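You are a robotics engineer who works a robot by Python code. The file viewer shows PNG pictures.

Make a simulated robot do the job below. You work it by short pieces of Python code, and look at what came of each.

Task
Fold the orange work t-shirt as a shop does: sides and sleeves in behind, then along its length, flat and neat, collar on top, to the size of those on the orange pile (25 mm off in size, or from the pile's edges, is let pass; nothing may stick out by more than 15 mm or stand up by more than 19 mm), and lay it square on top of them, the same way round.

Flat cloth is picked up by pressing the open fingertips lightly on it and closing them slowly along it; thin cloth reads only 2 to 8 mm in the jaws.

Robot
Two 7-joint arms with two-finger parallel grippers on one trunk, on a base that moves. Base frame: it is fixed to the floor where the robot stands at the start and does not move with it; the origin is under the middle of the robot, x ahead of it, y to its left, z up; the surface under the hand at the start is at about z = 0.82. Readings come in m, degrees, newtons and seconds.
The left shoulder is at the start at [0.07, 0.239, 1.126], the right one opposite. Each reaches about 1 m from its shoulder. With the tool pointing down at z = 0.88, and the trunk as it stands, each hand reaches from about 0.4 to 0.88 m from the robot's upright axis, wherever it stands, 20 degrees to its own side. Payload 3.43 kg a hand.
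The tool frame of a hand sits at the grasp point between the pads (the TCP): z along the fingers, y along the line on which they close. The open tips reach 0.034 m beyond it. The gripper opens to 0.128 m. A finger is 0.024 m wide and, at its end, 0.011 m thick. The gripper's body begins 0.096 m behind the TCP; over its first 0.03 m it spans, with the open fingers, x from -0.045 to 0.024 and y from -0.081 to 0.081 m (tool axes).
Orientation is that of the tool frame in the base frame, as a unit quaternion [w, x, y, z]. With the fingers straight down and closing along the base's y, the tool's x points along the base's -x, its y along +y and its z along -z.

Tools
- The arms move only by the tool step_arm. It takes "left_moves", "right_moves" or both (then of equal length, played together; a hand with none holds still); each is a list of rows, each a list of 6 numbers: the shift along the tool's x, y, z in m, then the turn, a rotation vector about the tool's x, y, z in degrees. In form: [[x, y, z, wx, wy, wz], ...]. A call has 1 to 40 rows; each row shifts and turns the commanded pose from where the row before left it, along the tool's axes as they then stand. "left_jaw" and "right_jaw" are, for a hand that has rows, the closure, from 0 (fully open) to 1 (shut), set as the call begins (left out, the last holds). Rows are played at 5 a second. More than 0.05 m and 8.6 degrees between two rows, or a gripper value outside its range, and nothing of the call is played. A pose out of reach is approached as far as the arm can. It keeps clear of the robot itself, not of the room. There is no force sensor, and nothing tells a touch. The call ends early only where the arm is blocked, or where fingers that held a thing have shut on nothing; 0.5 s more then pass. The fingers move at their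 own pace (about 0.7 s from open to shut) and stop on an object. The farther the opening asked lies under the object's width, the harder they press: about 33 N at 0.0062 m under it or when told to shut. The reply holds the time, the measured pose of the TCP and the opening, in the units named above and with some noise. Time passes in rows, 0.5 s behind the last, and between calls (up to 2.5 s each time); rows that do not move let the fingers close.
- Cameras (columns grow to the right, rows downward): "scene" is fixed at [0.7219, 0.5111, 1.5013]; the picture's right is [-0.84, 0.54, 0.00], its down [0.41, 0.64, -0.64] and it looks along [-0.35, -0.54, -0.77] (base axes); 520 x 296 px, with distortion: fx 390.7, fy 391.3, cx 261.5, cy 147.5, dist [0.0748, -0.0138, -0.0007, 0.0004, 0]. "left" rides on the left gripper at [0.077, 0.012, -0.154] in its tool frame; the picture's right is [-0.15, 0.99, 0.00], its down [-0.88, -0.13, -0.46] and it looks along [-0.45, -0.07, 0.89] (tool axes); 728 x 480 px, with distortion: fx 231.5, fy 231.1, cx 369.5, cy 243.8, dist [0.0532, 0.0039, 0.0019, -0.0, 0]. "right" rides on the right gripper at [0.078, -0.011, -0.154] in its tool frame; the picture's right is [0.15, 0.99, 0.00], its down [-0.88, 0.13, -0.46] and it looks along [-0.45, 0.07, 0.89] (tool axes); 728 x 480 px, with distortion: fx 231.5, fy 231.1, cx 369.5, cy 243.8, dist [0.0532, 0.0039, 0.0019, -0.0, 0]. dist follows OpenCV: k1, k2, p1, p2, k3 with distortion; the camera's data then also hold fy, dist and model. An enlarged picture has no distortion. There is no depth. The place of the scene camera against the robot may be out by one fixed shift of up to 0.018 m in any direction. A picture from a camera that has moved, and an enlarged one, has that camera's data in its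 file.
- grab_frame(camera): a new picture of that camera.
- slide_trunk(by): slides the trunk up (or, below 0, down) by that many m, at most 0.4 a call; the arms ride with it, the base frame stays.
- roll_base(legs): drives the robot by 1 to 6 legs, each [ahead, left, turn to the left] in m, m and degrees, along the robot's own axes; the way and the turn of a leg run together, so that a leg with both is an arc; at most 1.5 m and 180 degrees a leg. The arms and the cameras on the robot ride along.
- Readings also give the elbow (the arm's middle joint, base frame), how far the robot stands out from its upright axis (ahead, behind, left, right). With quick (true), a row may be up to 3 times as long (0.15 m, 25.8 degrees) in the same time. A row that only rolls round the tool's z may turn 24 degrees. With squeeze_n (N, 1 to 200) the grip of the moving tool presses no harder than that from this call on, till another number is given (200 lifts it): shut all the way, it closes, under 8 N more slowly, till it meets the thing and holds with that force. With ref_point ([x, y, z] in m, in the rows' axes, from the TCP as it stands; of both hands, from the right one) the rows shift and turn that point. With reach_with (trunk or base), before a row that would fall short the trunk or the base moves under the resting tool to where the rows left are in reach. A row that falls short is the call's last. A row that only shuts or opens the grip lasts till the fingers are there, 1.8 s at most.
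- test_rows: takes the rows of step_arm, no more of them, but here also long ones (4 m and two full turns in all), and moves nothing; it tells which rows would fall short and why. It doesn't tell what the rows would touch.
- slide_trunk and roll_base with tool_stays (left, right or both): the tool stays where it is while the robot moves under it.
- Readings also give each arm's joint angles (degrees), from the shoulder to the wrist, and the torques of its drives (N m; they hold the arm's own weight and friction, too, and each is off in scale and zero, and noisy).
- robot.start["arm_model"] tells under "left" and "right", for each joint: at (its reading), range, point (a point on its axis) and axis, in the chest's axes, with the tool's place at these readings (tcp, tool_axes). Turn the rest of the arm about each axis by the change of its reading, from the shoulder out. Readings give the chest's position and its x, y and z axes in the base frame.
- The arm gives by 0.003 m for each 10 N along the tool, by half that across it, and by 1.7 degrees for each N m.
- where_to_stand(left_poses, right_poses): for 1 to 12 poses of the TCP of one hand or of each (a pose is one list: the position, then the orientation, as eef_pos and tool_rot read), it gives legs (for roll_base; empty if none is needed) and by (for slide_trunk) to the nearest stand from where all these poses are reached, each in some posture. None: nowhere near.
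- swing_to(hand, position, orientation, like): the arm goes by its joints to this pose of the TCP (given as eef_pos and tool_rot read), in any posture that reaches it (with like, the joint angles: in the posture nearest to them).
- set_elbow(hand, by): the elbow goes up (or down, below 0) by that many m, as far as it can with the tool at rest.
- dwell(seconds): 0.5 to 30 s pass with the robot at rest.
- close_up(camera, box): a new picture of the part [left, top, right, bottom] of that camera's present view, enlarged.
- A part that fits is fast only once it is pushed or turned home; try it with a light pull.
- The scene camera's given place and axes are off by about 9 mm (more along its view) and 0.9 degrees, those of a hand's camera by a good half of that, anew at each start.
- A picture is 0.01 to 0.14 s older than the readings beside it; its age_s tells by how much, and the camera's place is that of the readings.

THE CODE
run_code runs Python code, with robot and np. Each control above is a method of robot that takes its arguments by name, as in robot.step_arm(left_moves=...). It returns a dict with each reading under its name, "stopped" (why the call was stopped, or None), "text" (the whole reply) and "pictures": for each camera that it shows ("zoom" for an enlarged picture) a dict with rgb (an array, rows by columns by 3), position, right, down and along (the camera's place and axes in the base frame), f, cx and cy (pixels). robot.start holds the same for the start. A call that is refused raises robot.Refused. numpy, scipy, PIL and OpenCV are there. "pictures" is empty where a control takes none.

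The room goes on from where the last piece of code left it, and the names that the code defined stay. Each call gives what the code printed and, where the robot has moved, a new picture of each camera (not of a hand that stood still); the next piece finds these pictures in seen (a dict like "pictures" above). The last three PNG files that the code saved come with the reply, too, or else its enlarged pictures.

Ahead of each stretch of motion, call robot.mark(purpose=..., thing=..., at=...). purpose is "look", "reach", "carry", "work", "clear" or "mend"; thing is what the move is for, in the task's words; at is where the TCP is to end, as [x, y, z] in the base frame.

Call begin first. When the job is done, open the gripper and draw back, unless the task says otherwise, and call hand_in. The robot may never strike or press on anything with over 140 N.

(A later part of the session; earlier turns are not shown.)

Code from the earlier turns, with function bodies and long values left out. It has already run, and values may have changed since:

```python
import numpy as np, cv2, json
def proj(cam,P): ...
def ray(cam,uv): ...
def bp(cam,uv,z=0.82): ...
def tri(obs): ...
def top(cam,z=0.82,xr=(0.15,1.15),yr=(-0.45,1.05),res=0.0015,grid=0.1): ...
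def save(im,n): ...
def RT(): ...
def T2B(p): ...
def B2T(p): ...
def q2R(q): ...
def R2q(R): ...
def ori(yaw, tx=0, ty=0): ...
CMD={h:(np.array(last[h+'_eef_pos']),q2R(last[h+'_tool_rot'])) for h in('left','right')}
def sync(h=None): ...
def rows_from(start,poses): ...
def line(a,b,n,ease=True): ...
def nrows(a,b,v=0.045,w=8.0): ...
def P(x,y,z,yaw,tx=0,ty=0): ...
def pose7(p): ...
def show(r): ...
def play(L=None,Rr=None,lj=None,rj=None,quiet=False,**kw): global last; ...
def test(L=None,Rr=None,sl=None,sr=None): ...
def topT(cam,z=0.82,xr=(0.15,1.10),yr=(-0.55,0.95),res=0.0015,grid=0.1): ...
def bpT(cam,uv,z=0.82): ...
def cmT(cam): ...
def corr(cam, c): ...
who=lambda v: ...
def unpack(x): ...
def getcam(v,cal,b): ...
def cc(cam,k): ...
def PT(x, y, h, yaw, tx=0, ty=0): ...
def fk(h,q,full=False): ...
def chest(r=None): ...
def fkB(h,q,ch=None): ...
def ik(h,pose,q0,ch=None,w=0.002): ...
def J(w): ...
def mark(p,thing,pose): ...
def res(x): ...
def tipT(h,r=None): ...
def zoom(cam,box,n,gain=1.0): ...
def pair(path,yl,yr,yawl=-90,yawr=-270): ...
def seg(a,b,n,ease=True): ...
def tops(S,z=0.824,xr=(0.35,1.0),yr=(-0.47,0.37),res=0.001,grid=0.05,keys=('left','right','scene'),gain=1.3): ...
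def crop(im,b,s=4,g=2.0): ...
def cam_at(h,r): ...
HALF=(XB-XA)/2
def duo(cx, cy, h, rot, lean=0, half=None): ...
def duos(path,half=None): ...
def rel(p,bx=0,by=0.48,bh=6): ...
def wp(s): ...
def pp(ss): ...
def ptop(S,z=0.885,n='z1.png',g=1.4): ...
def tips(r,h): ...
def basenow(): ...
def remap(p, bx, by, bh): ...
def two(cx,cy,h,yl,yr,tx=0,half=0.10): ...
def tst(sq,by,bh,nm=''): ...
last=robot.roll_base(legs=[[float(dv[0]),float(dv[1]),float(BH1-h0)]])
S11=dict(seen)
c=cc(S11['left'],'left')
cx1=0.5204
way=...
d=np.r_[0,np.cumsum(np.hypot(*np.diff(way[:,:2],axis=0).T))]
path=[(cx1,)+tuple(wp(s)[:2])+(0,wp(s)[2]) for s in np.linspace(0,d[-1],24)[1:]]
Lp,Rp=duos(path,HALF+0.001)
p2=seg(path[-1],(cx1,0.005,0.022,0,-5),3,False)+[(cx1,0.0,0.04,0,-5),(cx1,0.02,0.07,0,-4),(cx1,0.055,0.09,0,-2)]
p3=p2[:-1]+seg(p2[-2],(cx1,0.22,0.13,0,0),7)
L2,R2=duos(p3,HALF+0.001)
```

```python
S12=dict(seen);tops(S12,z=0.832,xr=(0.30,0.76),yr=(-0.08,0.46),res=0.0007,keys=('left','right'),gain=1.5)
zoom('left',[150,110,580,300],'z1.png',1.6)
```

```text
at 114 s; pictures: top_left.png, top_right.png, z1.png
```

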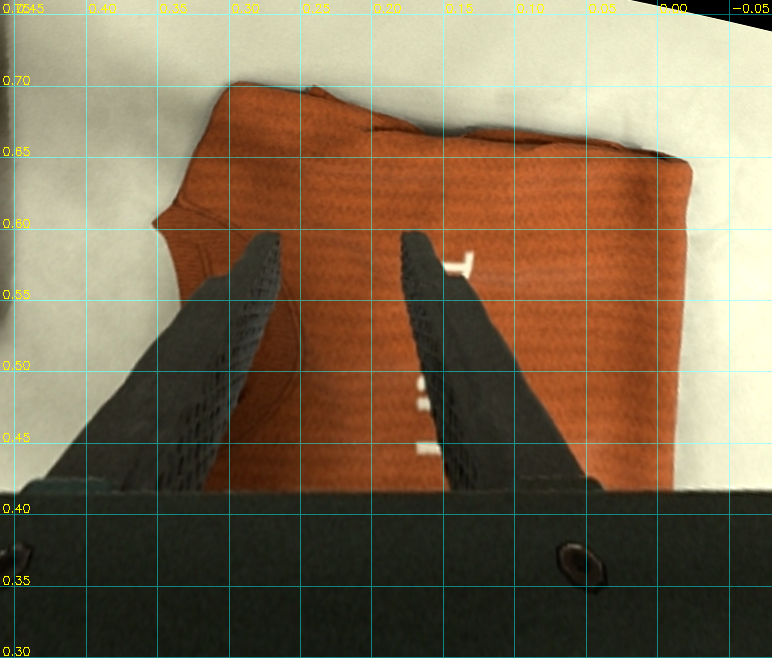

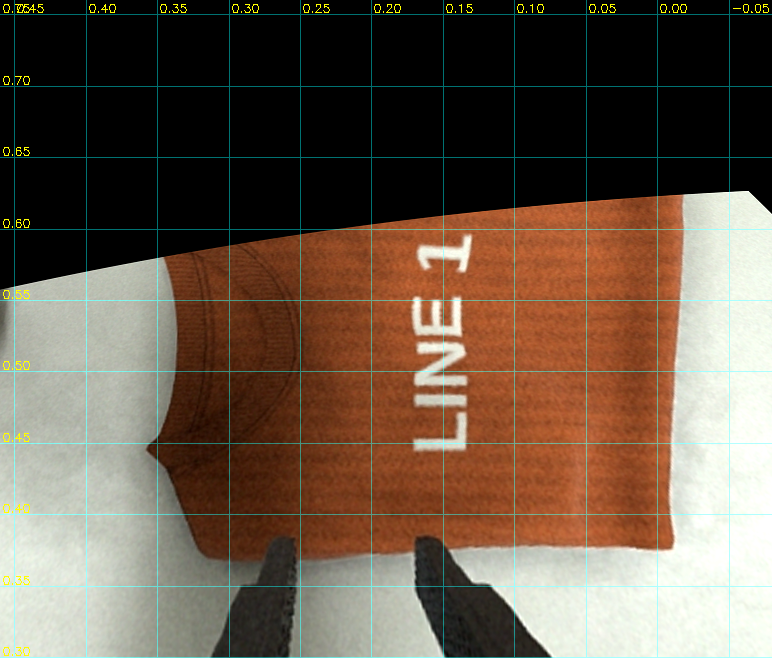

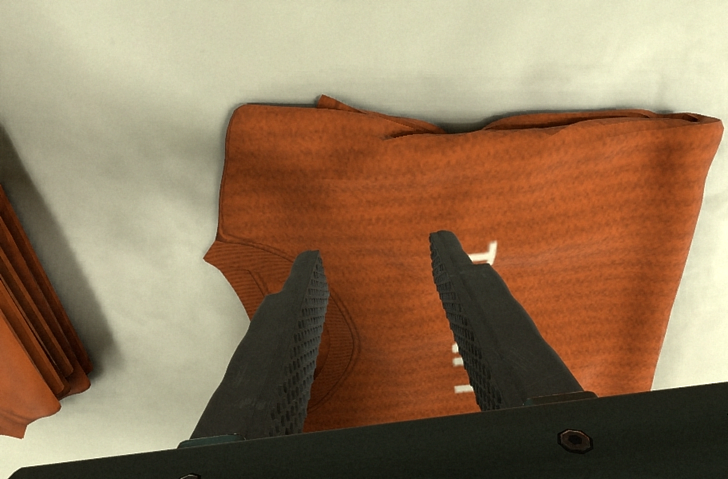

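```python
cB=0.525
def twos(path,yl=-90,yr=-90,half=0.10):
    d=[two(x,y,h,yl,yr,t,half) for x,y,h,t in path];return [a for a,b in d],[b for a,b in d]
gl,gr=two(cB,0.325,0.03,-90,-90)
n=15;Lp=line(CMD['left'],gl,n);Rp=line(CMD['right'],gr,n)
L2,R2=twos([(cB,.325,0,0),(cB,.40,.02,0),(cB,.3,.11,0),(cB,.18,.2,0),(cB,.05,.2,0),(cB,.01,.01,-10)])
test(Lp+L2,Rp+R2)
mark('mend','orange work t-shirt, pinch the shoulders to open it',gl)
play(Lp,Rp,lj=J(0.048),rj=J(0.048))
```

```text
every row is in reach
left T [0.6257 0.3251 0.8835] err [ 0.0007  0.0001 -0.0005] ang 0.27 w 0.0472 q [113.4, 19.5, -126.2, 96.4, 111.2, -61.6, -21.7] tau [22.34, -0.43, 8.34, -4.04, 0.21, -0.01, 0.22] elb [0.192, 0.738, 1.271]
right T [0.4257 0.3253 0.8831] err [ 0.0007  0.0003 -0.0009] ang 0.19 w 0.0476 q [104.8, 2.5, -105.1, 114.5, -82.2, 71.3, 14.8] tau [23.68, 2.95, 6.77, -1.74, 0.02, -0.06, 0.41] elb [0.426, 0.201, 1.226]
t 118.2 stopped None chest [-0.1054, 0.2455, 1.1247] base [-0.1081, 0.2377, 20.3]
at 118 s; pictures: scene, right, left
```

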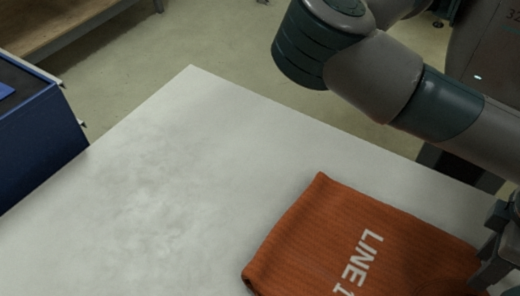

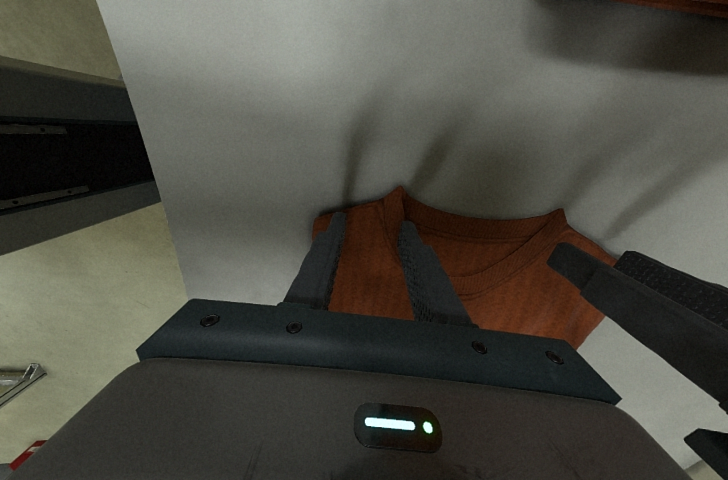

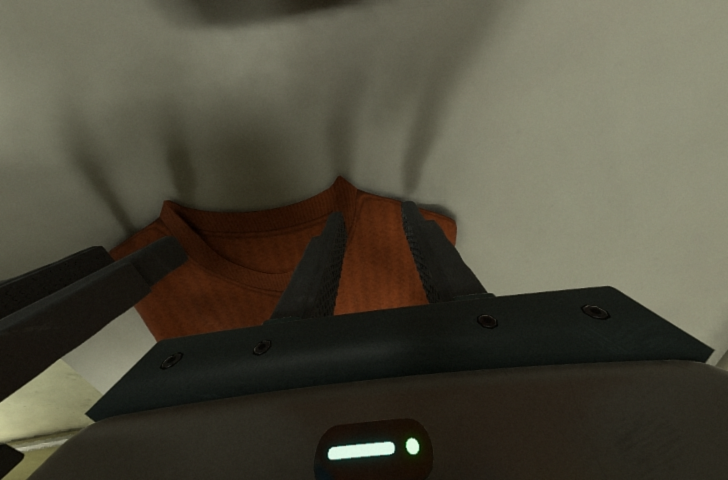

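```python
S13=dict(seen)
a=top(cc(S13['left'],'left'),0.826,(0.34,0.74),(0.22,0.40),0.0005,0.025);b_=top(cc(S13['right'],'right'),0.826,(0.34,0.74),(0.22,0.40),0.0005,0.025)
save(np.clip(np.hstack([a,b_])*1.8,0,255).astype(np.uint8),'z1.png')
```

```text
at 118 s; pictures: z1.png
```

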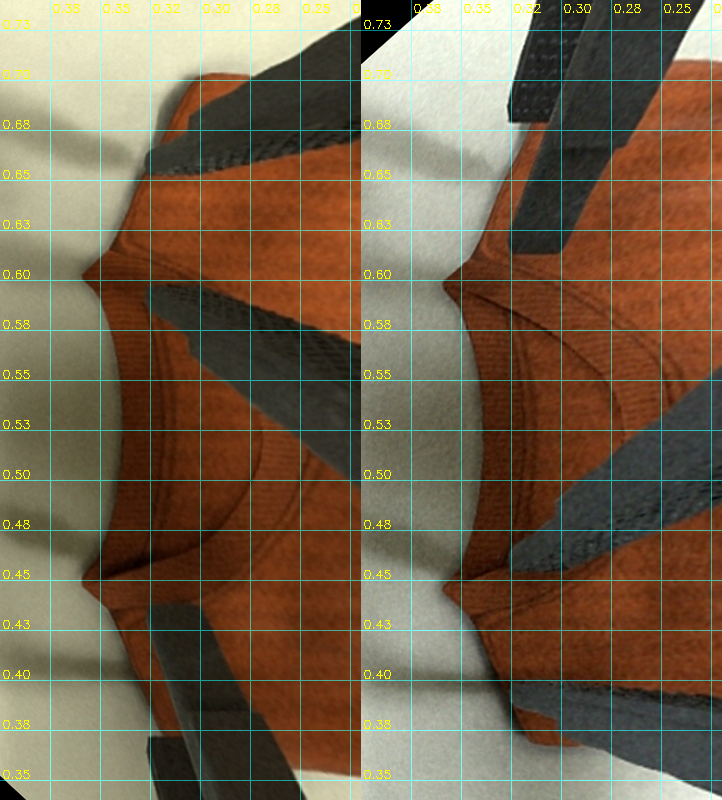

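```python
YB=0.323
Lp,Rp=twos([(cB,YB,.014,0),(cB,YB,.005,0),(cB,YB,0.0,0)])
play(Lp,Rp)
for w in(0.038,0.029,0.020):
    r=play(Lp[-1:],Rp[-1:],lj=J(w),rj=J(w),quiet=True);print(r['left_width'],r['right_width'])
play(Lp[-1:]*2,Rp[-1:]*2,lj=1,rj=1)
zoom('left',[300,150,480,270],'z1.png',1.8);zoom('right',[290,165,470,285],'z2.png',1.8)
```

```text
left T [0.6262 0.3232 0.8569] err [0.0012 0.0002 0.0029] ang 0.27 w 0.0472 q [109.2, 20.1, -124.1, 95.8, 106.9, -62.1, -19.9] tau [20.14, -0.63, 7.39, -3.27, 0.31, -0.01, 0.18] elb [0.199, 0.744, 1.244]
right T [0.4252 0.3234 0.8574] err [0.0002 0.0004 0.0034] ang 0.27 w 0.0476 q [102.6, 2.2, -107.3, 114.5, -85.4, 70.0, 15.8] tau [19.0, 0.59, 3.94, -0.8, 0.52, -0.29, 0.44] elb [0.429, 0.205, 1.21]
t 119.2 stopped None chest [-0.1062, 0.2452, 1.1249] base [-0.1081, 0.2377, 20.3]
0.0374 0.0378
0.0281 0.0289
0.0183 0.0191
left T [0.6246 0.3228 0.8567] err [-0.0004 -0.0002  0.0027] ang 0.6 w 0.0043 q [109.0, 20.2, -123.7, 95.7, 107.3, -62.4, -20.8] tau [20.96, 1.35, 6.53, -4.72, -0.93, 0.23, 0.31] elb [0.199, 0.745, 1.241]
right T [0.4266 0.3237 0.8571] err [0.0016 0.0007 0.0031] ang 0.61 w 0.0043 q [102.6, 2.1, -107.3, 114.5, -85.8, 70.0, 15.8] tau [18.46, -0.18, 4.15, 0.64, 1.32, -0.39, 0.46] elb [0.429, 0.205, 1.209]
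t 123.1 stopped None chest [-0.1066, 0.245, 1.1246] base [-0.1081, 0.2377, 20.3]
at 123 s; pictures: scene, right, left, z1.png, z2.png
```

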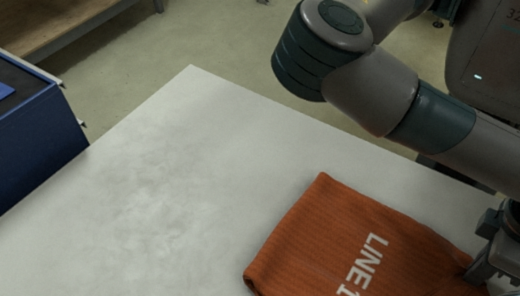

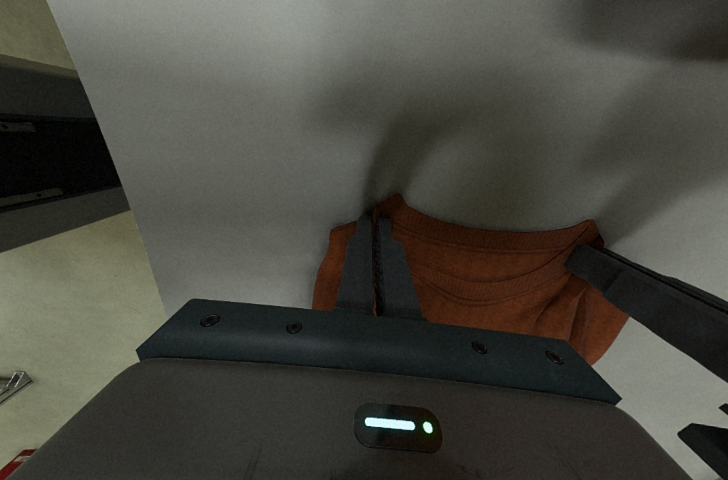

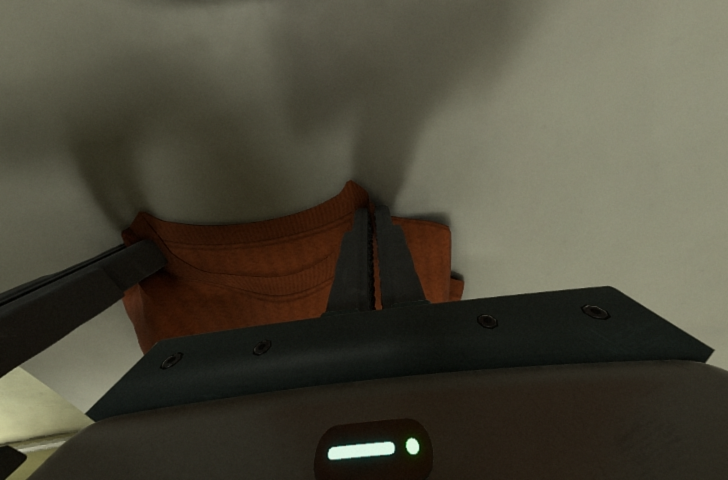

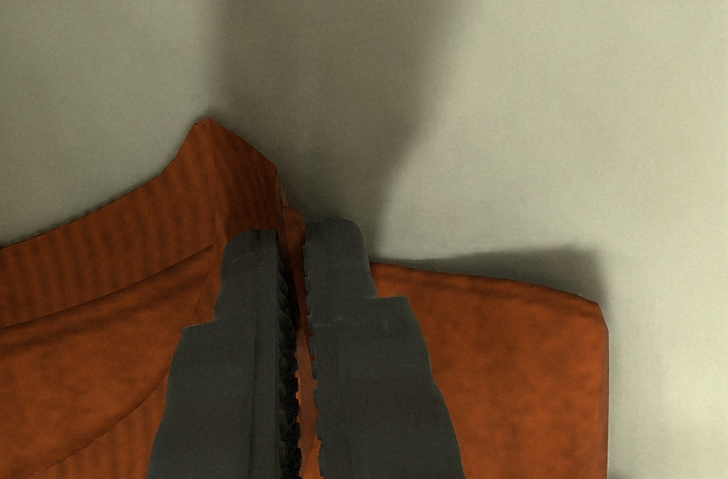

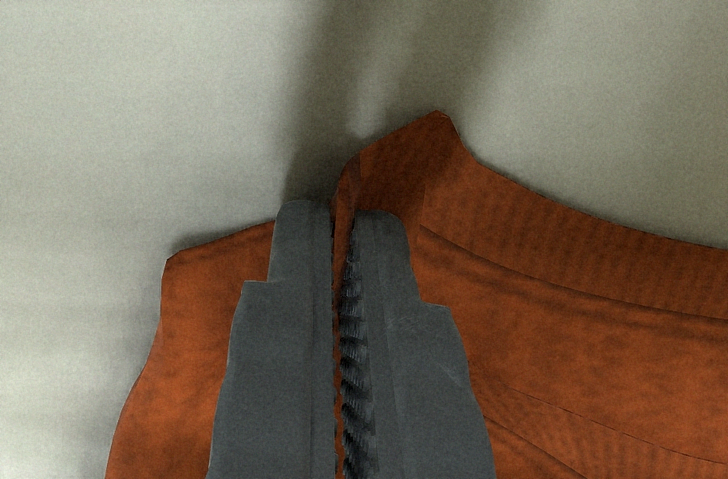

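```python
def twoB(path):
    L=[];R_=[]
    for x,y,h,t,half,ln in path:
        L.append(PT(x+half,y,h,-90,t,ln));R_.append(PT(x-half,y,h,-90,t,-ln))
    return L,R_
HB,LB=0.081,8
path=[(cB,YB+.002,.008,0,.094,2.5),(cB,YB+.012,.014,1,.087,5.5),(cB,YB+.03,.018,2,HB,LB),(cB,.375,.02,3,HB,LB),(cB,.392,.026,4,HB,LB),(cB,.395,.045,4,HB,LB),(cB,.38,.07,4,HB,LB)]
path+=seg(path[-1],(cB,.21,.20,4,HB,LB),7,False)
Lp,Rp=twoB(path)
L2,R2=twoB([(cB,.05,.2,5,HB,LB),(cB,.01,.012,-5,HB,LB)])
test(Lp+L2,Rp+R2)
```

```text
every row is in reach
at 123 s; pictures: scene
```

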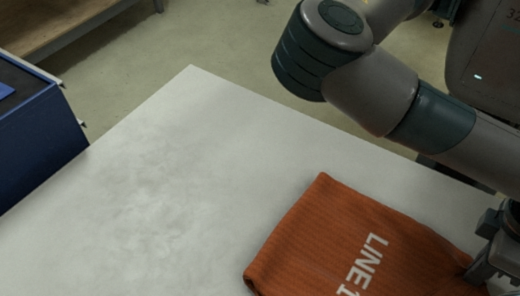

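```python
mark('mend','orange work t-shirt, open the length fold',two(cB,-.33,.012,-90,-90)[0])
play(Lp,Rp)
```

```text
left T [0.6114 0.2075 1.053 ] err [ 0.0006 -0.0001 -0.0006] ang 0.2 w 0.0039 q [119.2, 4.6, -113.1, 73.4, 129.2, -88.2, -26.8] tau [23.7, 4.65, 8.21, -4.72, 0.33, -0.08, 0.23] elb [0.227, 0.63, 1.323]
right T [0.4397 0.2078 1.0524] err [ 0.0004  0.0001 -0.0012] ang 0.19 w 0.0039 q [119.4, 24.0, -94.1, 125.0, -71.8, 78.3, 5.8] tau [21.09, -0.47, 6.27, -4.79, -0.1, -0.08, 0.43] elb [0.421, 0.032, 1.322]
t 127.3 stopped None chest [-0.1051, 0.2444, 1.1249] base [-0.1081, 0.2377, 20.3]
at 127 s; pictures: scene, right, left
```

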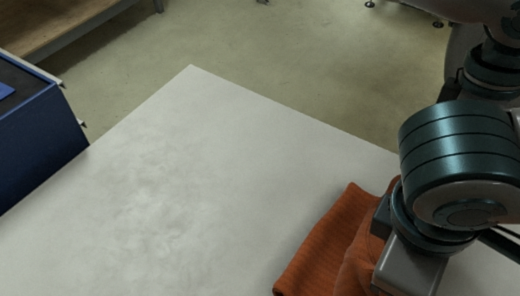

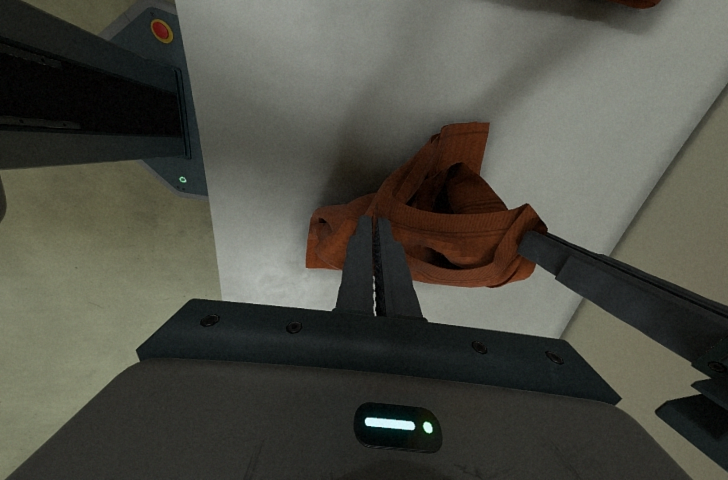

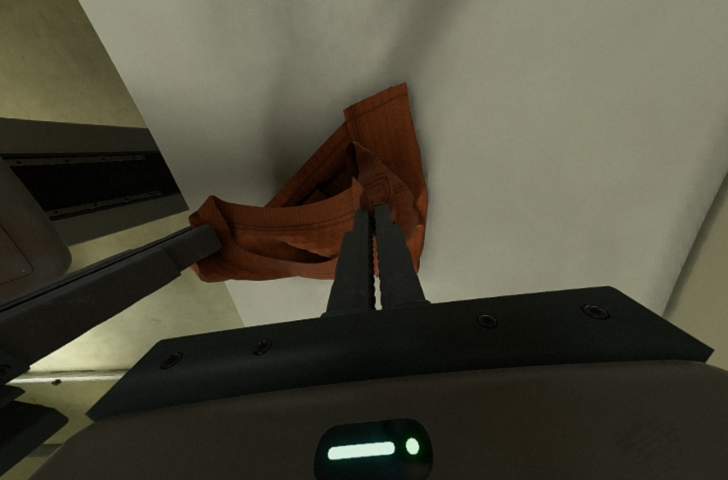

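```python
S14=dict(seen)
zoom('right',[295,110,555,300],'z1.png',2.2);zoom('left',[170,70,450,295],'z2.png',2.0);zoom('right',[340,160,430,235],'z3.png',2.4)
```

```text
at 127 s; pictures: z1.png, z2.png, z3.png
```

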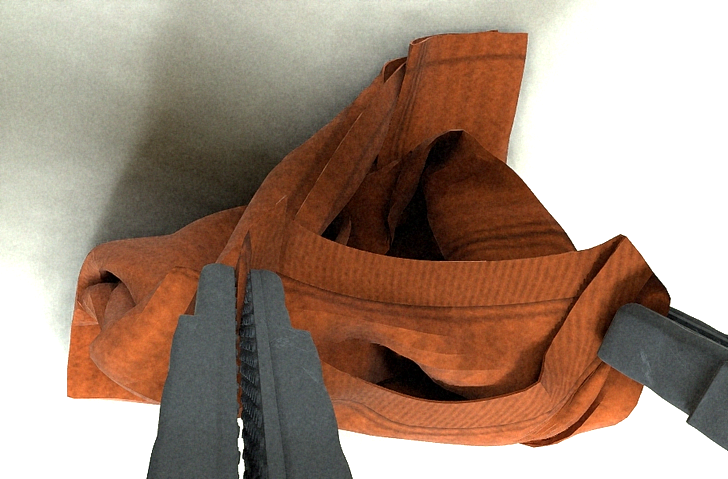

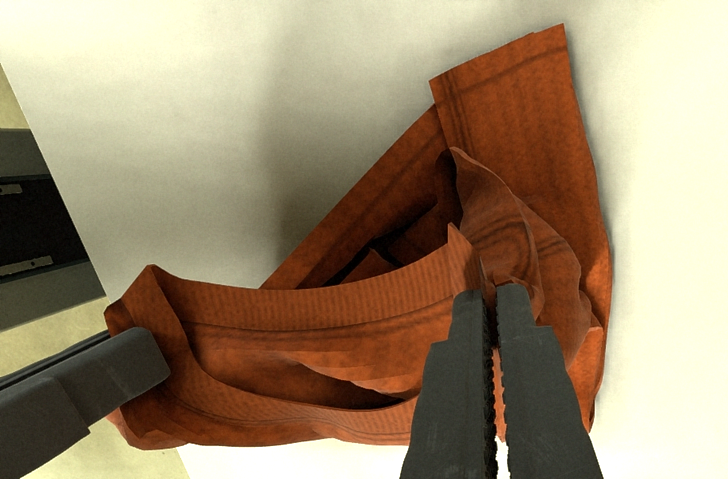

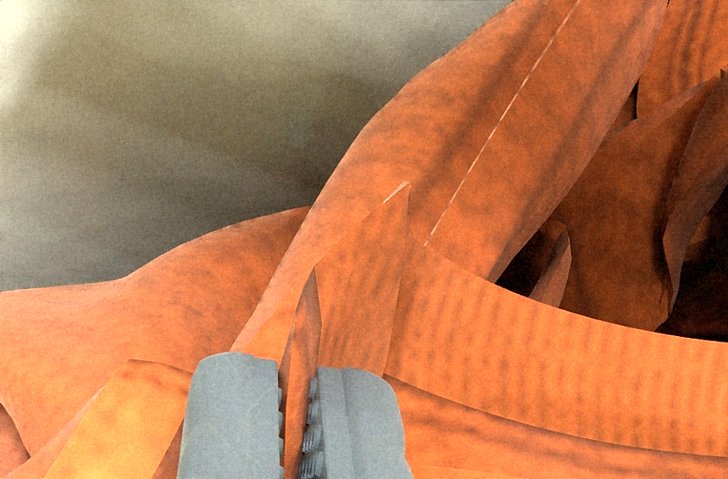

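```python
way=[(cB,.21,.20,4,HB,LB),(0.545,.29,.135,4,HB,LB),(0.55,.345,.085,4,HB,LB),(0.528,.375,.04,4,HB,LB),(0.505,.39,.014,4,HB,LB)]
path=seg(way[0],way[1],4,False)+seg(way[1],way[2],3,False)+seg(way[2],way[3],3,False)+seg(way[3],way[4],3,False)
Lp,Rp=twoB(path)
L2,R2=twoB([(0.505,.39,.016,4,.09,6),(0.505,.39,.02,4,.098,3),(0.505,.39,.03,3,.102,1),(0.51,.39,.055,1,.105,0),(0.52,.385,.08,0,.11,0)])
test(Lp+L2,Rp+R2)
```

```text
every row is in reach
at 127 s; pictures: scene
```

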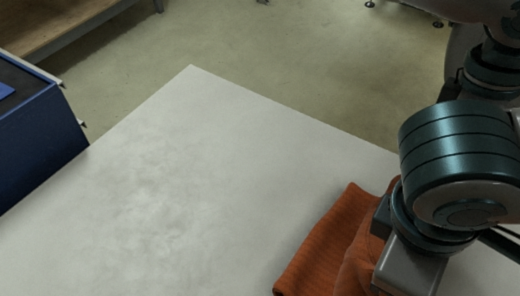

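```python
mark('mend','orange work t-shirt, lay the collar back to free the hem',Lp[-1])
play(Lp,Rp,quiet=True)
play(L2,R2,lj=J(0.05),rj=J(0.05))
```

```text
left T [0.6309 0.3855 0.9338] err [ 0.0009  0.0005 -0.0002] ang 0.26 w 0.0499 q [116.0, 28.2, -122.0, 98.0, 111.3, -69.5, -26.8] tau [22.3, -2.5, 9.07, -3.95, 0.16, 0.06, 0.16] elb [0.145, 0.784, 1.28]
right T [0.41   0.3861 0.9333] err [ 0.      0.0011 -0.0007] ang 0.34 w 0.0499 q [107.7, -4.3, -98.7, 108.4, -76.1, 75.2, 15.9] tau [22.91, 4.51, 7.18, -2.64, 0.04, -0.05, 0.45] elb [0.398, 0.246, 1.249]
t 133.3 stopped None chest [-0.1058, 0.2462, 1.1243] base [-0.1081, 0.2377, 20.3]
at 133 s; pictures: scene, right, left
```

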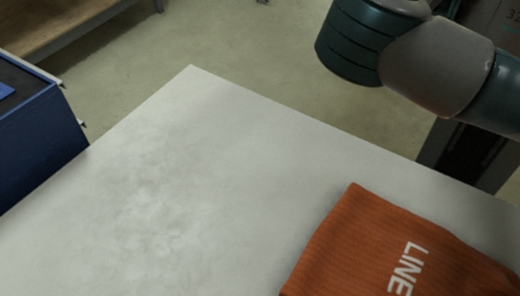

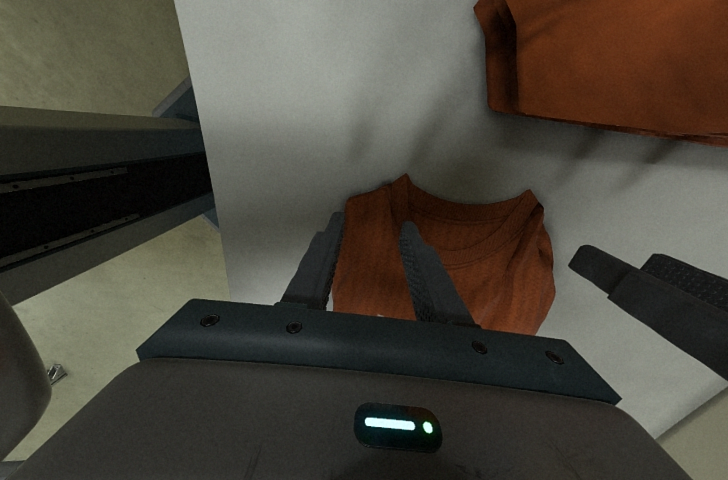

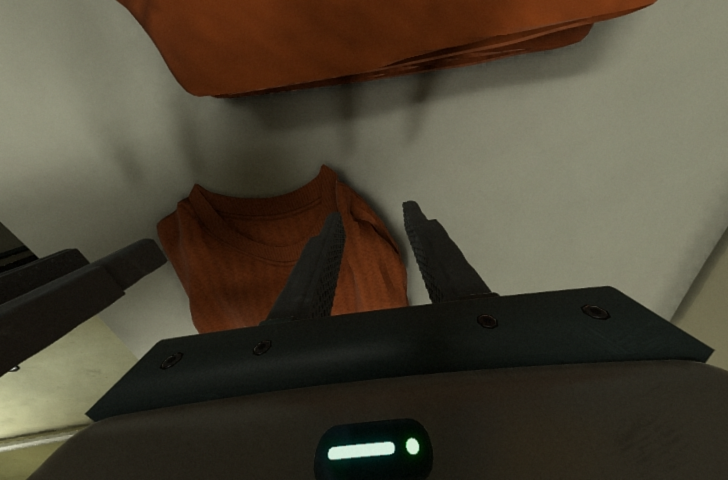

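```python
S15=dict(seen)
a=top(cc(S15['left'],'left'),0.828,(0.30,0.76),(0.20,0.48),0.0006,0.025);b_=top(cc(S15['right'],'right'),0.828,(0.30,0.76),(0.20,0.48),0.0006,0.025)
save(np.clip(np.hstack([a,b_])*1.9,0,255).astype(np.uint8),'z1.png')
zoom('left',[170,130,470,330],'z2.png',2.0);zoom('right',[290,140,620,360],'z3.png',2.0)
```

```text
at 133 s; pictures: z1.png, z2.png, z3.png
```

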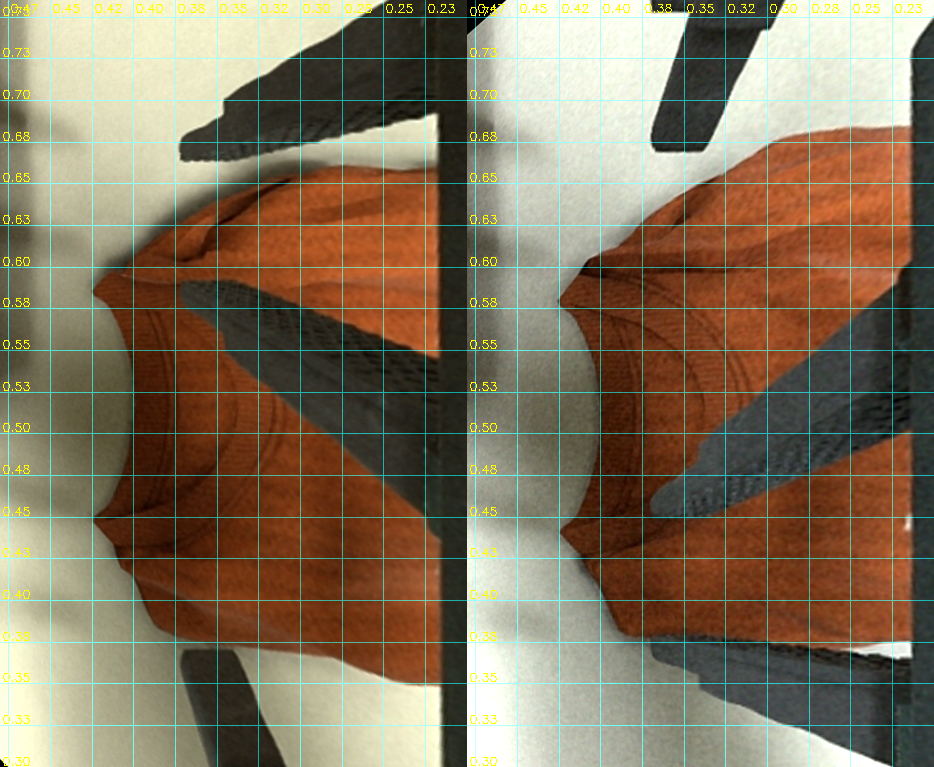

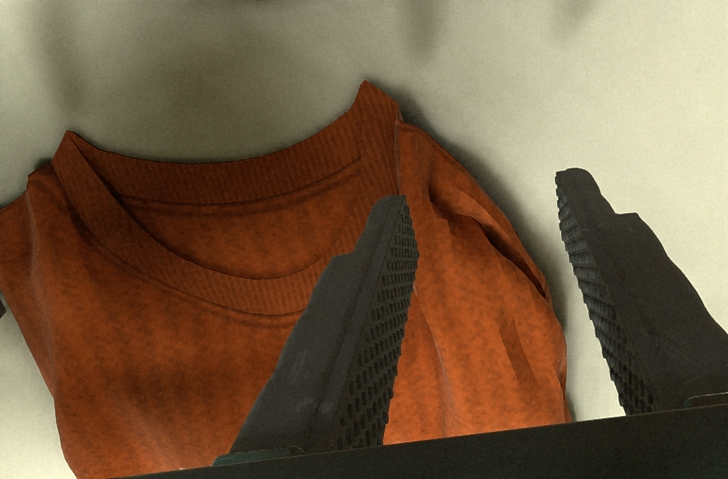

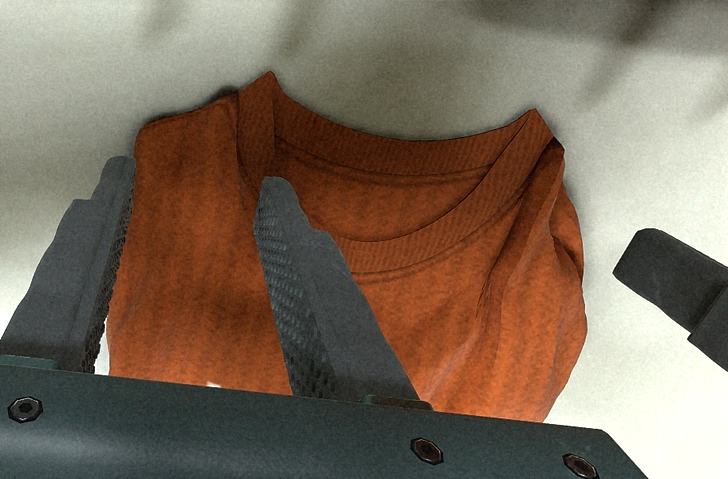

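```python
def arc(a,b,yaw0,yaw1,n,lift=0.0,f=None):
    # tips from a to b (x,y,h,tx,ty) with an explicit yaw sweep
    o=[];a=np.array(a,float);b=np.array(b,float)
    for i in range(1,n+1):
        s=i/n;u=0.5*s+0.5*(3*s*s-2*s**3);p=a+(b-a)*u
        o.append(PT(p[0],p[1],p[2]+lift*np.sin(np.pi*s),yaw0+(yaw1-yaw0)*u,p[3],p[4]))
    return o
n=12
Rp=arc((0.41,.385,.08,0,0),(0.585,.392,.04,0,0),-90,-265,n,0.015)
Lp=arc((0.63,.385,.08,0,0),(0.64,.63,.16,0,0),-90,-90,7);Lp+=[Lp[-1]]*(n-7)
Rn=[PT(.585,.392,0,-265),PT(.585,.36,.06,-260),PT(.58,.25,.17,-235),PT(.58,.1,.26,-190),PT(.6,-.05,.28,-140),PT(.62,-.12,.27,-115)]
Ln=[Lp[-1]]*3+[PT(.65,.5,.14,-90),PT(.66,.35,.08,-90),PT(.66,.30,0,-90)]
test(Lp+Ln,Rp+Rn)
q=last['right_joint angles']
for p in Rp[1::2]+Rn:
    q,e=ik('right',p,q);print(np.round(q),round(e,4))
```

```text
every row is in reach
[ 109.   -4. -101.  104.  -74.   74.   32.] 0.0
[ 110.   -5. -104.  100.  -72.   72.   57.] 0.0
[ 112.   -6. -109.   93.  -68.   69.   85.] 0.0
[ 113.   -8. -114.   87.  -63.   66.  113.] 0.0
[ 113.  -10. -119.   81.  -59.   64.  138.] 0.0
[ 113.  -12. -123.   76.  -55.   63.  154.] 0.0
[ 110.  -13. -125.   76.  -57.   60.  155.] 0.0
[ 115.   -8. -122.   80.  -56.   63.  149.] 0.0
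[ 122.    9. -115.   91.  -57.   73.  121.] 0.0
[ 125.   27. -108.   93.  -59.   88.   67.] 0.0
[ 123.   40. -104.   87.  -66.   99.    2.] 0.0
[ 120.   44. -103.   80.  -70.  101.  -33.] 0.0
at 133 s; pictures: scene
```

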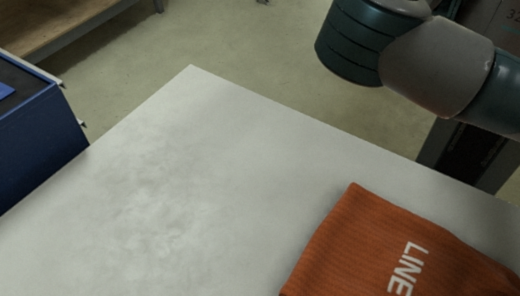

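```python
mark('mend','orange work t-shirt, take the far collar tip',Rp[-1])
play(Lp,Rp,rj=J(0.05),lj=J(0.055),quick=True)
```

```text
left T [0.6411 0.6306 1.0134] err [ 0.0011  0.0006 -0.0006] ang 0.26 w 0.055 q [123.4, 53.0, -121.0, 93.0, 108.9, -85.6, -52.4] tau [18.44, -12.59, 9.51, -3.62, 0.27, 0.05, 0.13] elb [-0.014, 0.882, 1.266]
right T [0.5853 0.3926 0.8936] err [ 0.0003  0.0006 -0.0004] ang 0.13 w 0.0499 q [112.6, -11.6, -121.8, 77.0, -56.9, 62.9, 155.3] tau [26.62, 5.53, 4.78, -4.9, -0.04, -0.08, 0.45] elb [0.364, 0.286, 1.27]
t 136.2 stopped None chest [-0.1064, 0.2472, 1.1258] base [-0.1081, 0.2377, 20.3]
at 136 s; pictures: scene, right, left
```

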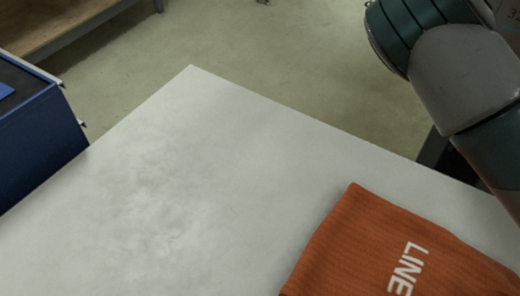

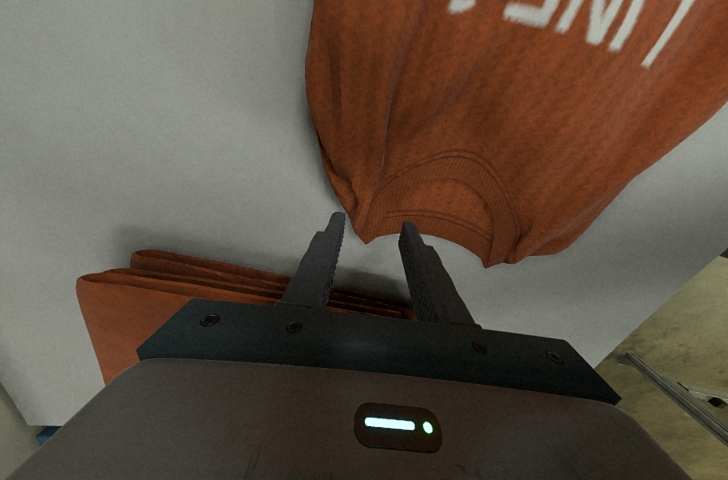

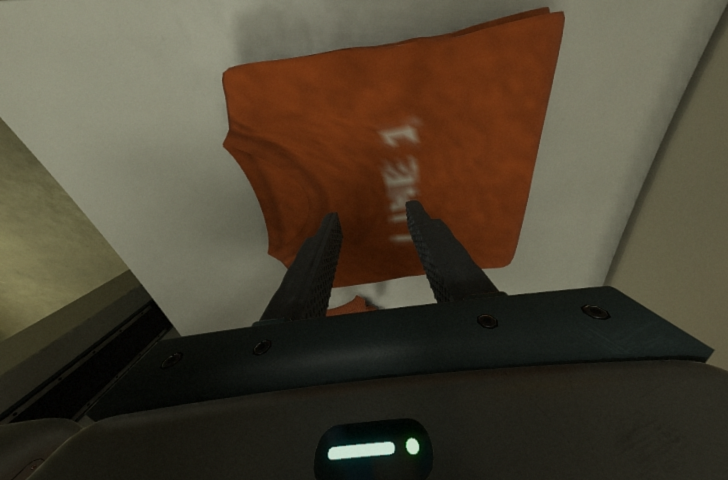

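```python
S16=dict(seen)
save(np.clip(top(cc(S16['right'],'right'),0.828,(0.36,0.74),(0.17,0.48),0.0005,0.025)*1.7,0,255).astype(np.uint8),'z1.png')
```

```text
at 136 s; pictures: z1.png
```

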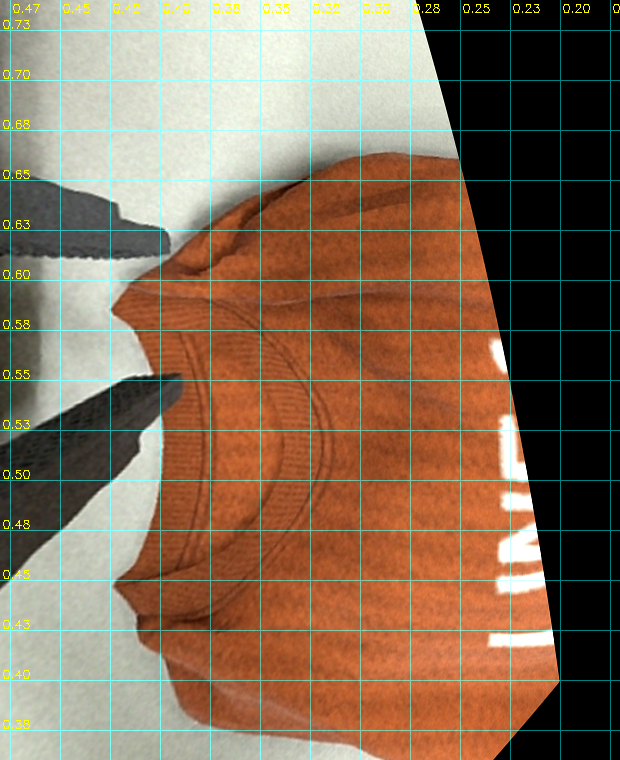

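```python
Rp=[PT(.586,.391,h_,-265) for h_ in(.02,.007,0.0)]
play(None,Rp)
for w in(0.040,0.030,0.020):
    r=play(None,Rp[-1:],rj=J(w),quiet=True);print(r['right_width'])
play(None,Rp[-1:]*2,rj=1)
zoom('right',[300,150,460,270],'z2.png',1.8)
```

```text
left T [0.6407 0.6303 1.0138] err [ 0.0007  0.0003 -0.0002] ang 0.17 w 0.055 q [123.4, 53.0, -121.0, 93.0, 108.9, -85.6, -52.4] tau [17.8, -11.11, 9.35, -3.74, 0.14, 0.1, 0.09] elb [-0.014, 0.882, 1.266]
right T [0.5865 0.3913 0.8558] err [0.0005 0.0003 0.0018] ang 0.26 w 0.0495 q [109.5, -12.4, -124.1, 76.7, -59.0, 60.1, 156.0] tau [23.18, 3.92, 3.61, -4.3, 0.0, -0.16, 0.39] elb [0.368, 0.293, 1.247]
t 137.3 stopped None chest [-0.1067, 0.2468, 1.126] base [-0.1081, 0.2377, 20.3]
0.0402
0.03
0.0179
left T [0.641  0.6305 1.0135] err [ 0.001   0.0005 -0.0005] ang 0.26 w 0.055 q [123.3, 53.0, -121.0, 92.9, 108.9, -85.6, -52.4] tau [17.43, -12.49, 9.58, -3.85, 0.18, -0.04, 0.17] elb [-0.014, 0.882, 1.266]
right T [0.5866 0.3911 0.8558] err [0.0006 0.0001 0.0018] ang 0.41 w 0.0055 q [109.6, -12.3, -124.1, 76.9, -59.2, 59.8, 156.1] tau [22.76, 4.62, 3.29, -3.15, 0.18, -0.02, 0.42] elb [0.368, 0.292, 1.248]
t 140.2 stopped None chest [-0.1067, 0.2468, 1.1258] base [-0.1081, 0.2377, 20.3]
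at 140 s; pictures: scene, right, z2.png
```

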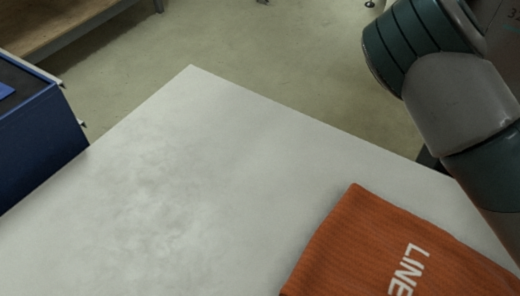

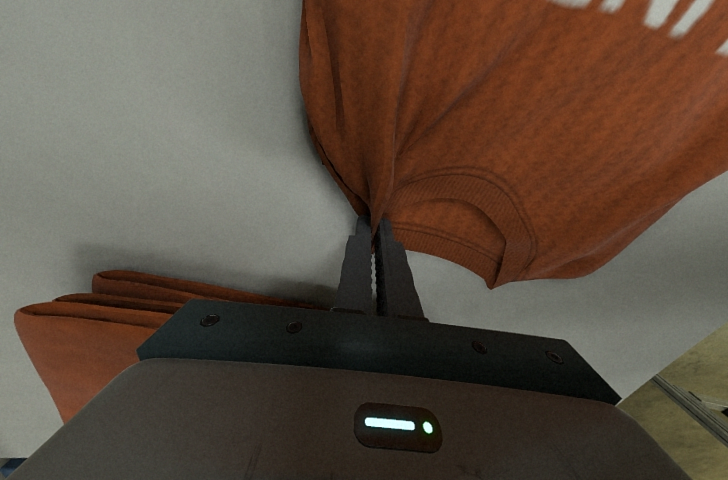

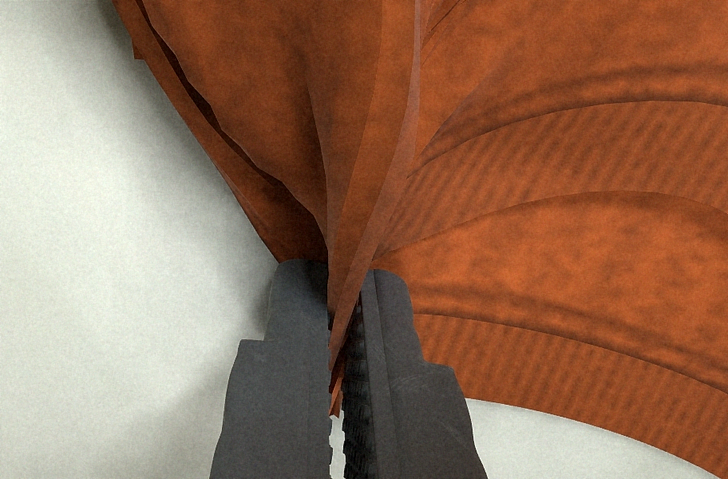

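```python
def spline(way,n,ease=0.5):
    from scipy.interpolate import PchipInterpolator
    way=np.array(way,float);d=np.r_[0,np.cumsum(np.linalg.norm(np.diff(way[:,:3],axis=0),axis=1)+1e-4)];f=PchipInterpolator(d/d[-1],way)
    s=np.arange(1,n+1)/n;return f((1-ease)*s+ease*(3*s*s-2*s**3))
def poses(W): return [PT(*[float(v) for v in w]) for w in W]
n=24
Rp=poses(spline([(.586,.391,0,-265,0,0),(.586,.375,.04,-260,0,0),(.585,.25,.16,-225,0,0),(.59,.10,.255,-180,0,0),(.60,-.12,.26,-120,0,0)],n))
Lp=[CMD['left']]*12+poses(spline([(.64,.63,.16,-90,0,0),(.64,.36,.11,-90,0,0)],12))
rr=np.array(rows_from(CMD['right'],Rp));print(np.linalg.norm(rr[:,:3],axis=1).max(),np.linalg.norm(rr[:,3:],axis=1).max())
test(Lp,Rp)
mark('mend','orange work t-shirt, open the length fold',Rp[-1])
play(Lp,Rp)
```

```text
0.034242938703149275 8.364440693263765
every row is in reach
left T [0.6405 0.3597 0.9631] err [ 0.0005 -0.0003 -0.0009] ang 0.17 w 0.055 q [115.1, 26.3, -116.8, 94.4, 111.6, -74.2, -26.4] tau [22.35, -1.41, 9.43, -3.6, 0.26, -0.09, 0.16] elb [0.157, 0.774, 1.281]
right T [ 0.6003 -0.1194  1.1125] err [ 0.0003  0.0006 -0.0015] ang 0.27 w 0.0051 q [118.2, 47.3, -99.4, 87.2, -71.7, 102.2, -23.4] tau [23.18, -6.82, 7.37, -2.66, 0.09, -0.07, 0.36] elb [0.404, -0.133, 1.269]
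t 146.5 stopped None chest [-0.1048, 0.2442, 1.1255] base [-0.1081, 0.2377, 20.3]
at 147 s; pictures: scene, right, left
```

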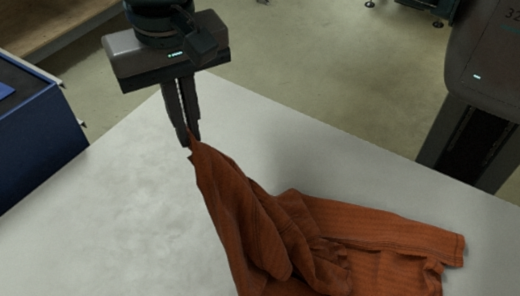

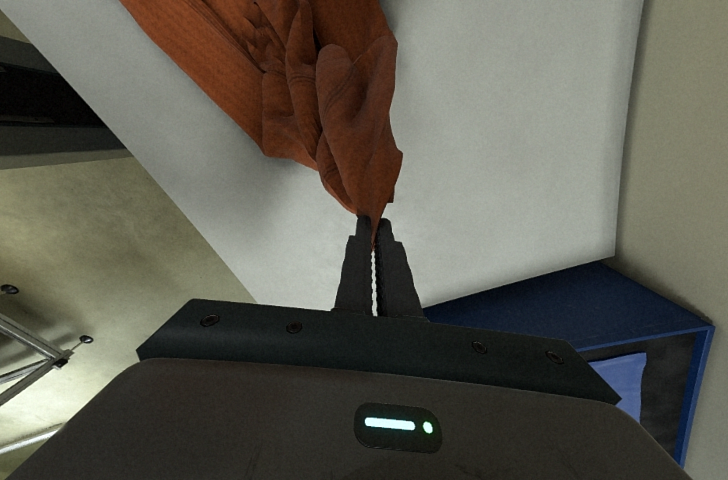

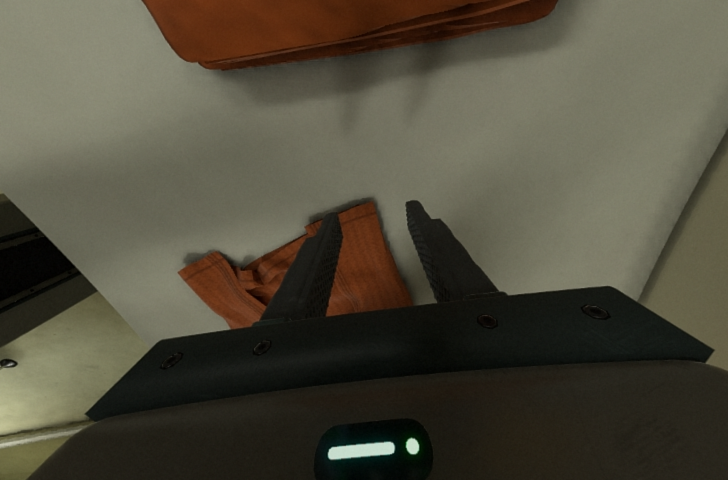

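```python
S17=dict(seen)
zoom('left',[170,170,430,340],'z1.png',2.0)
save(np.clip(top(cc(S17['left'],'left'),0.826,(0.33,0.72),(0.12,0.42),0.0005,0.025)*1.8,0,255).astype(np.uint8),'z2.png')
zoom('scene',[170,110,490,296],'z3.png',1.7)
```

```text
at 147 s; pictures: z1.png, z2.png, z3.png
```

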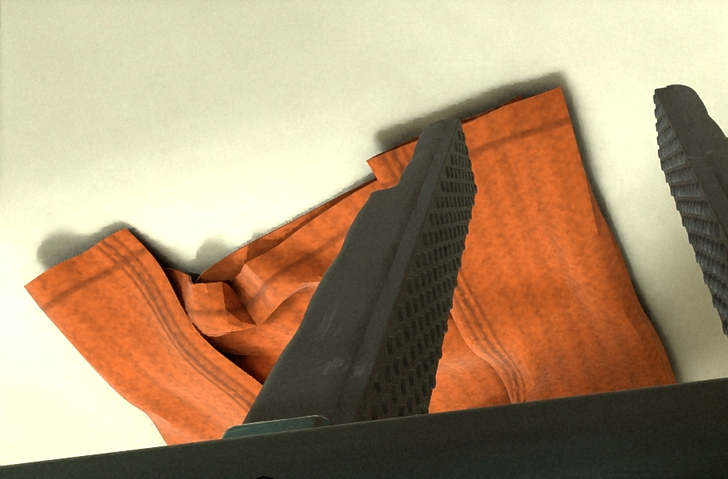

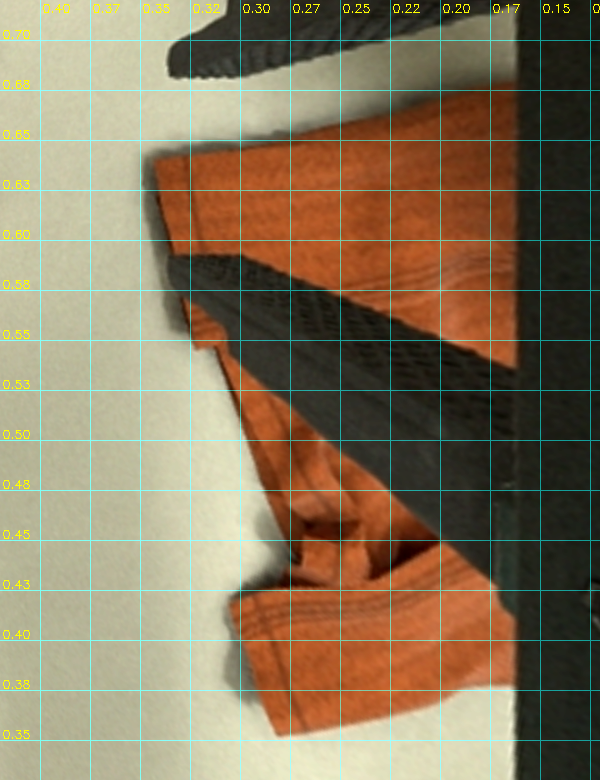

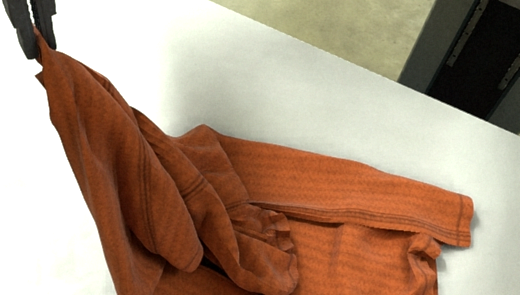

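```python
hx,hy=np.array([0.64,0.343])-0.025*np.array([0.978,0.208])-0.018*np.array([-0.208,0.978])
Lp=poses(spline([(.64,.36,.11,-90,0,0),(hx+.002,hy+.004,.04,-80,0,0),(hx,hy,0.001,-78,0,0)],7))
mark('mend','orange work t-shirt, take the far hem corner',Lp[-1])
play(Lp,None,lj=J(0.052))
for w in(0.042,0.032,0.022):
    r=play(Lp[-1:],None,lj=J(w),quiet=True);print(r['left_width'])
play(Lp[-1:]*2,None,lj=1)
zoom('left',[290,150,450,260],'z2.png',2.0)
```

```text
left T [0.6202 0.3206 0.8585] err [0.0009 0.0004 0.0035] ang 0.26 w 0.0519 q [108.3, 20.8, -122.0, 96.7, 105.6, -63.9, -6.9] tau [18.6, -1.78, 7.34, -2.94, 0.42, 0.03, 0.13] elb [0.198, 0.748, 1.237]
right T [ 0.5992 -0.1199  1.1135] err [-0.0008  0.0001 -0.0005] ang 0.21 w 0.0051 q [118.3, 47.3, -99.3, 87.1, -71.6, 102.3, -23.5] tau [22.92, -6.38, 7.01, -3.07, -0.06, -0.12, 0.28] elb [0.404, -0.133, 1.269]
t 148.4 stopped None chest [-0.1056, 0.2437, 1.1247] base [-0.1081, 0.2377, 20.3]
0.0421
0.03
0.0207
left T [0.6209 0.3192 0.8587] err [ 0.0016 -0.001   0.0037] ang 0.35 w 0.0039 q [108.3, 20.7, -121.9, 96.9, 105.1, -63.8, -6.4] tau [18.99, -0.93, 5.91, -2.73, 0.28, -0.03, 0.18] elb [0.198, 0.748, 1.237]
right T [ 0.5997 -0.1202  1.1133] err [-0.0003 -0.0002 -0.0007] ang 0.27 w 0.0051 q [118.3, 47.3, -99.3, 87.0, -71.6, 102.3, -23.5] tau [23.48, -6.37, 7.19, -3.08, 0.06, -0.02, 0.34] elb [0.404, -0.133, 1.269]
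t 151.8 stopped None chest [-0.1054, 0.2435, 1.1245] base [-0.1081, 0.2377, 20.3]
at 152 s; pictures: scene, left, z2.png
```

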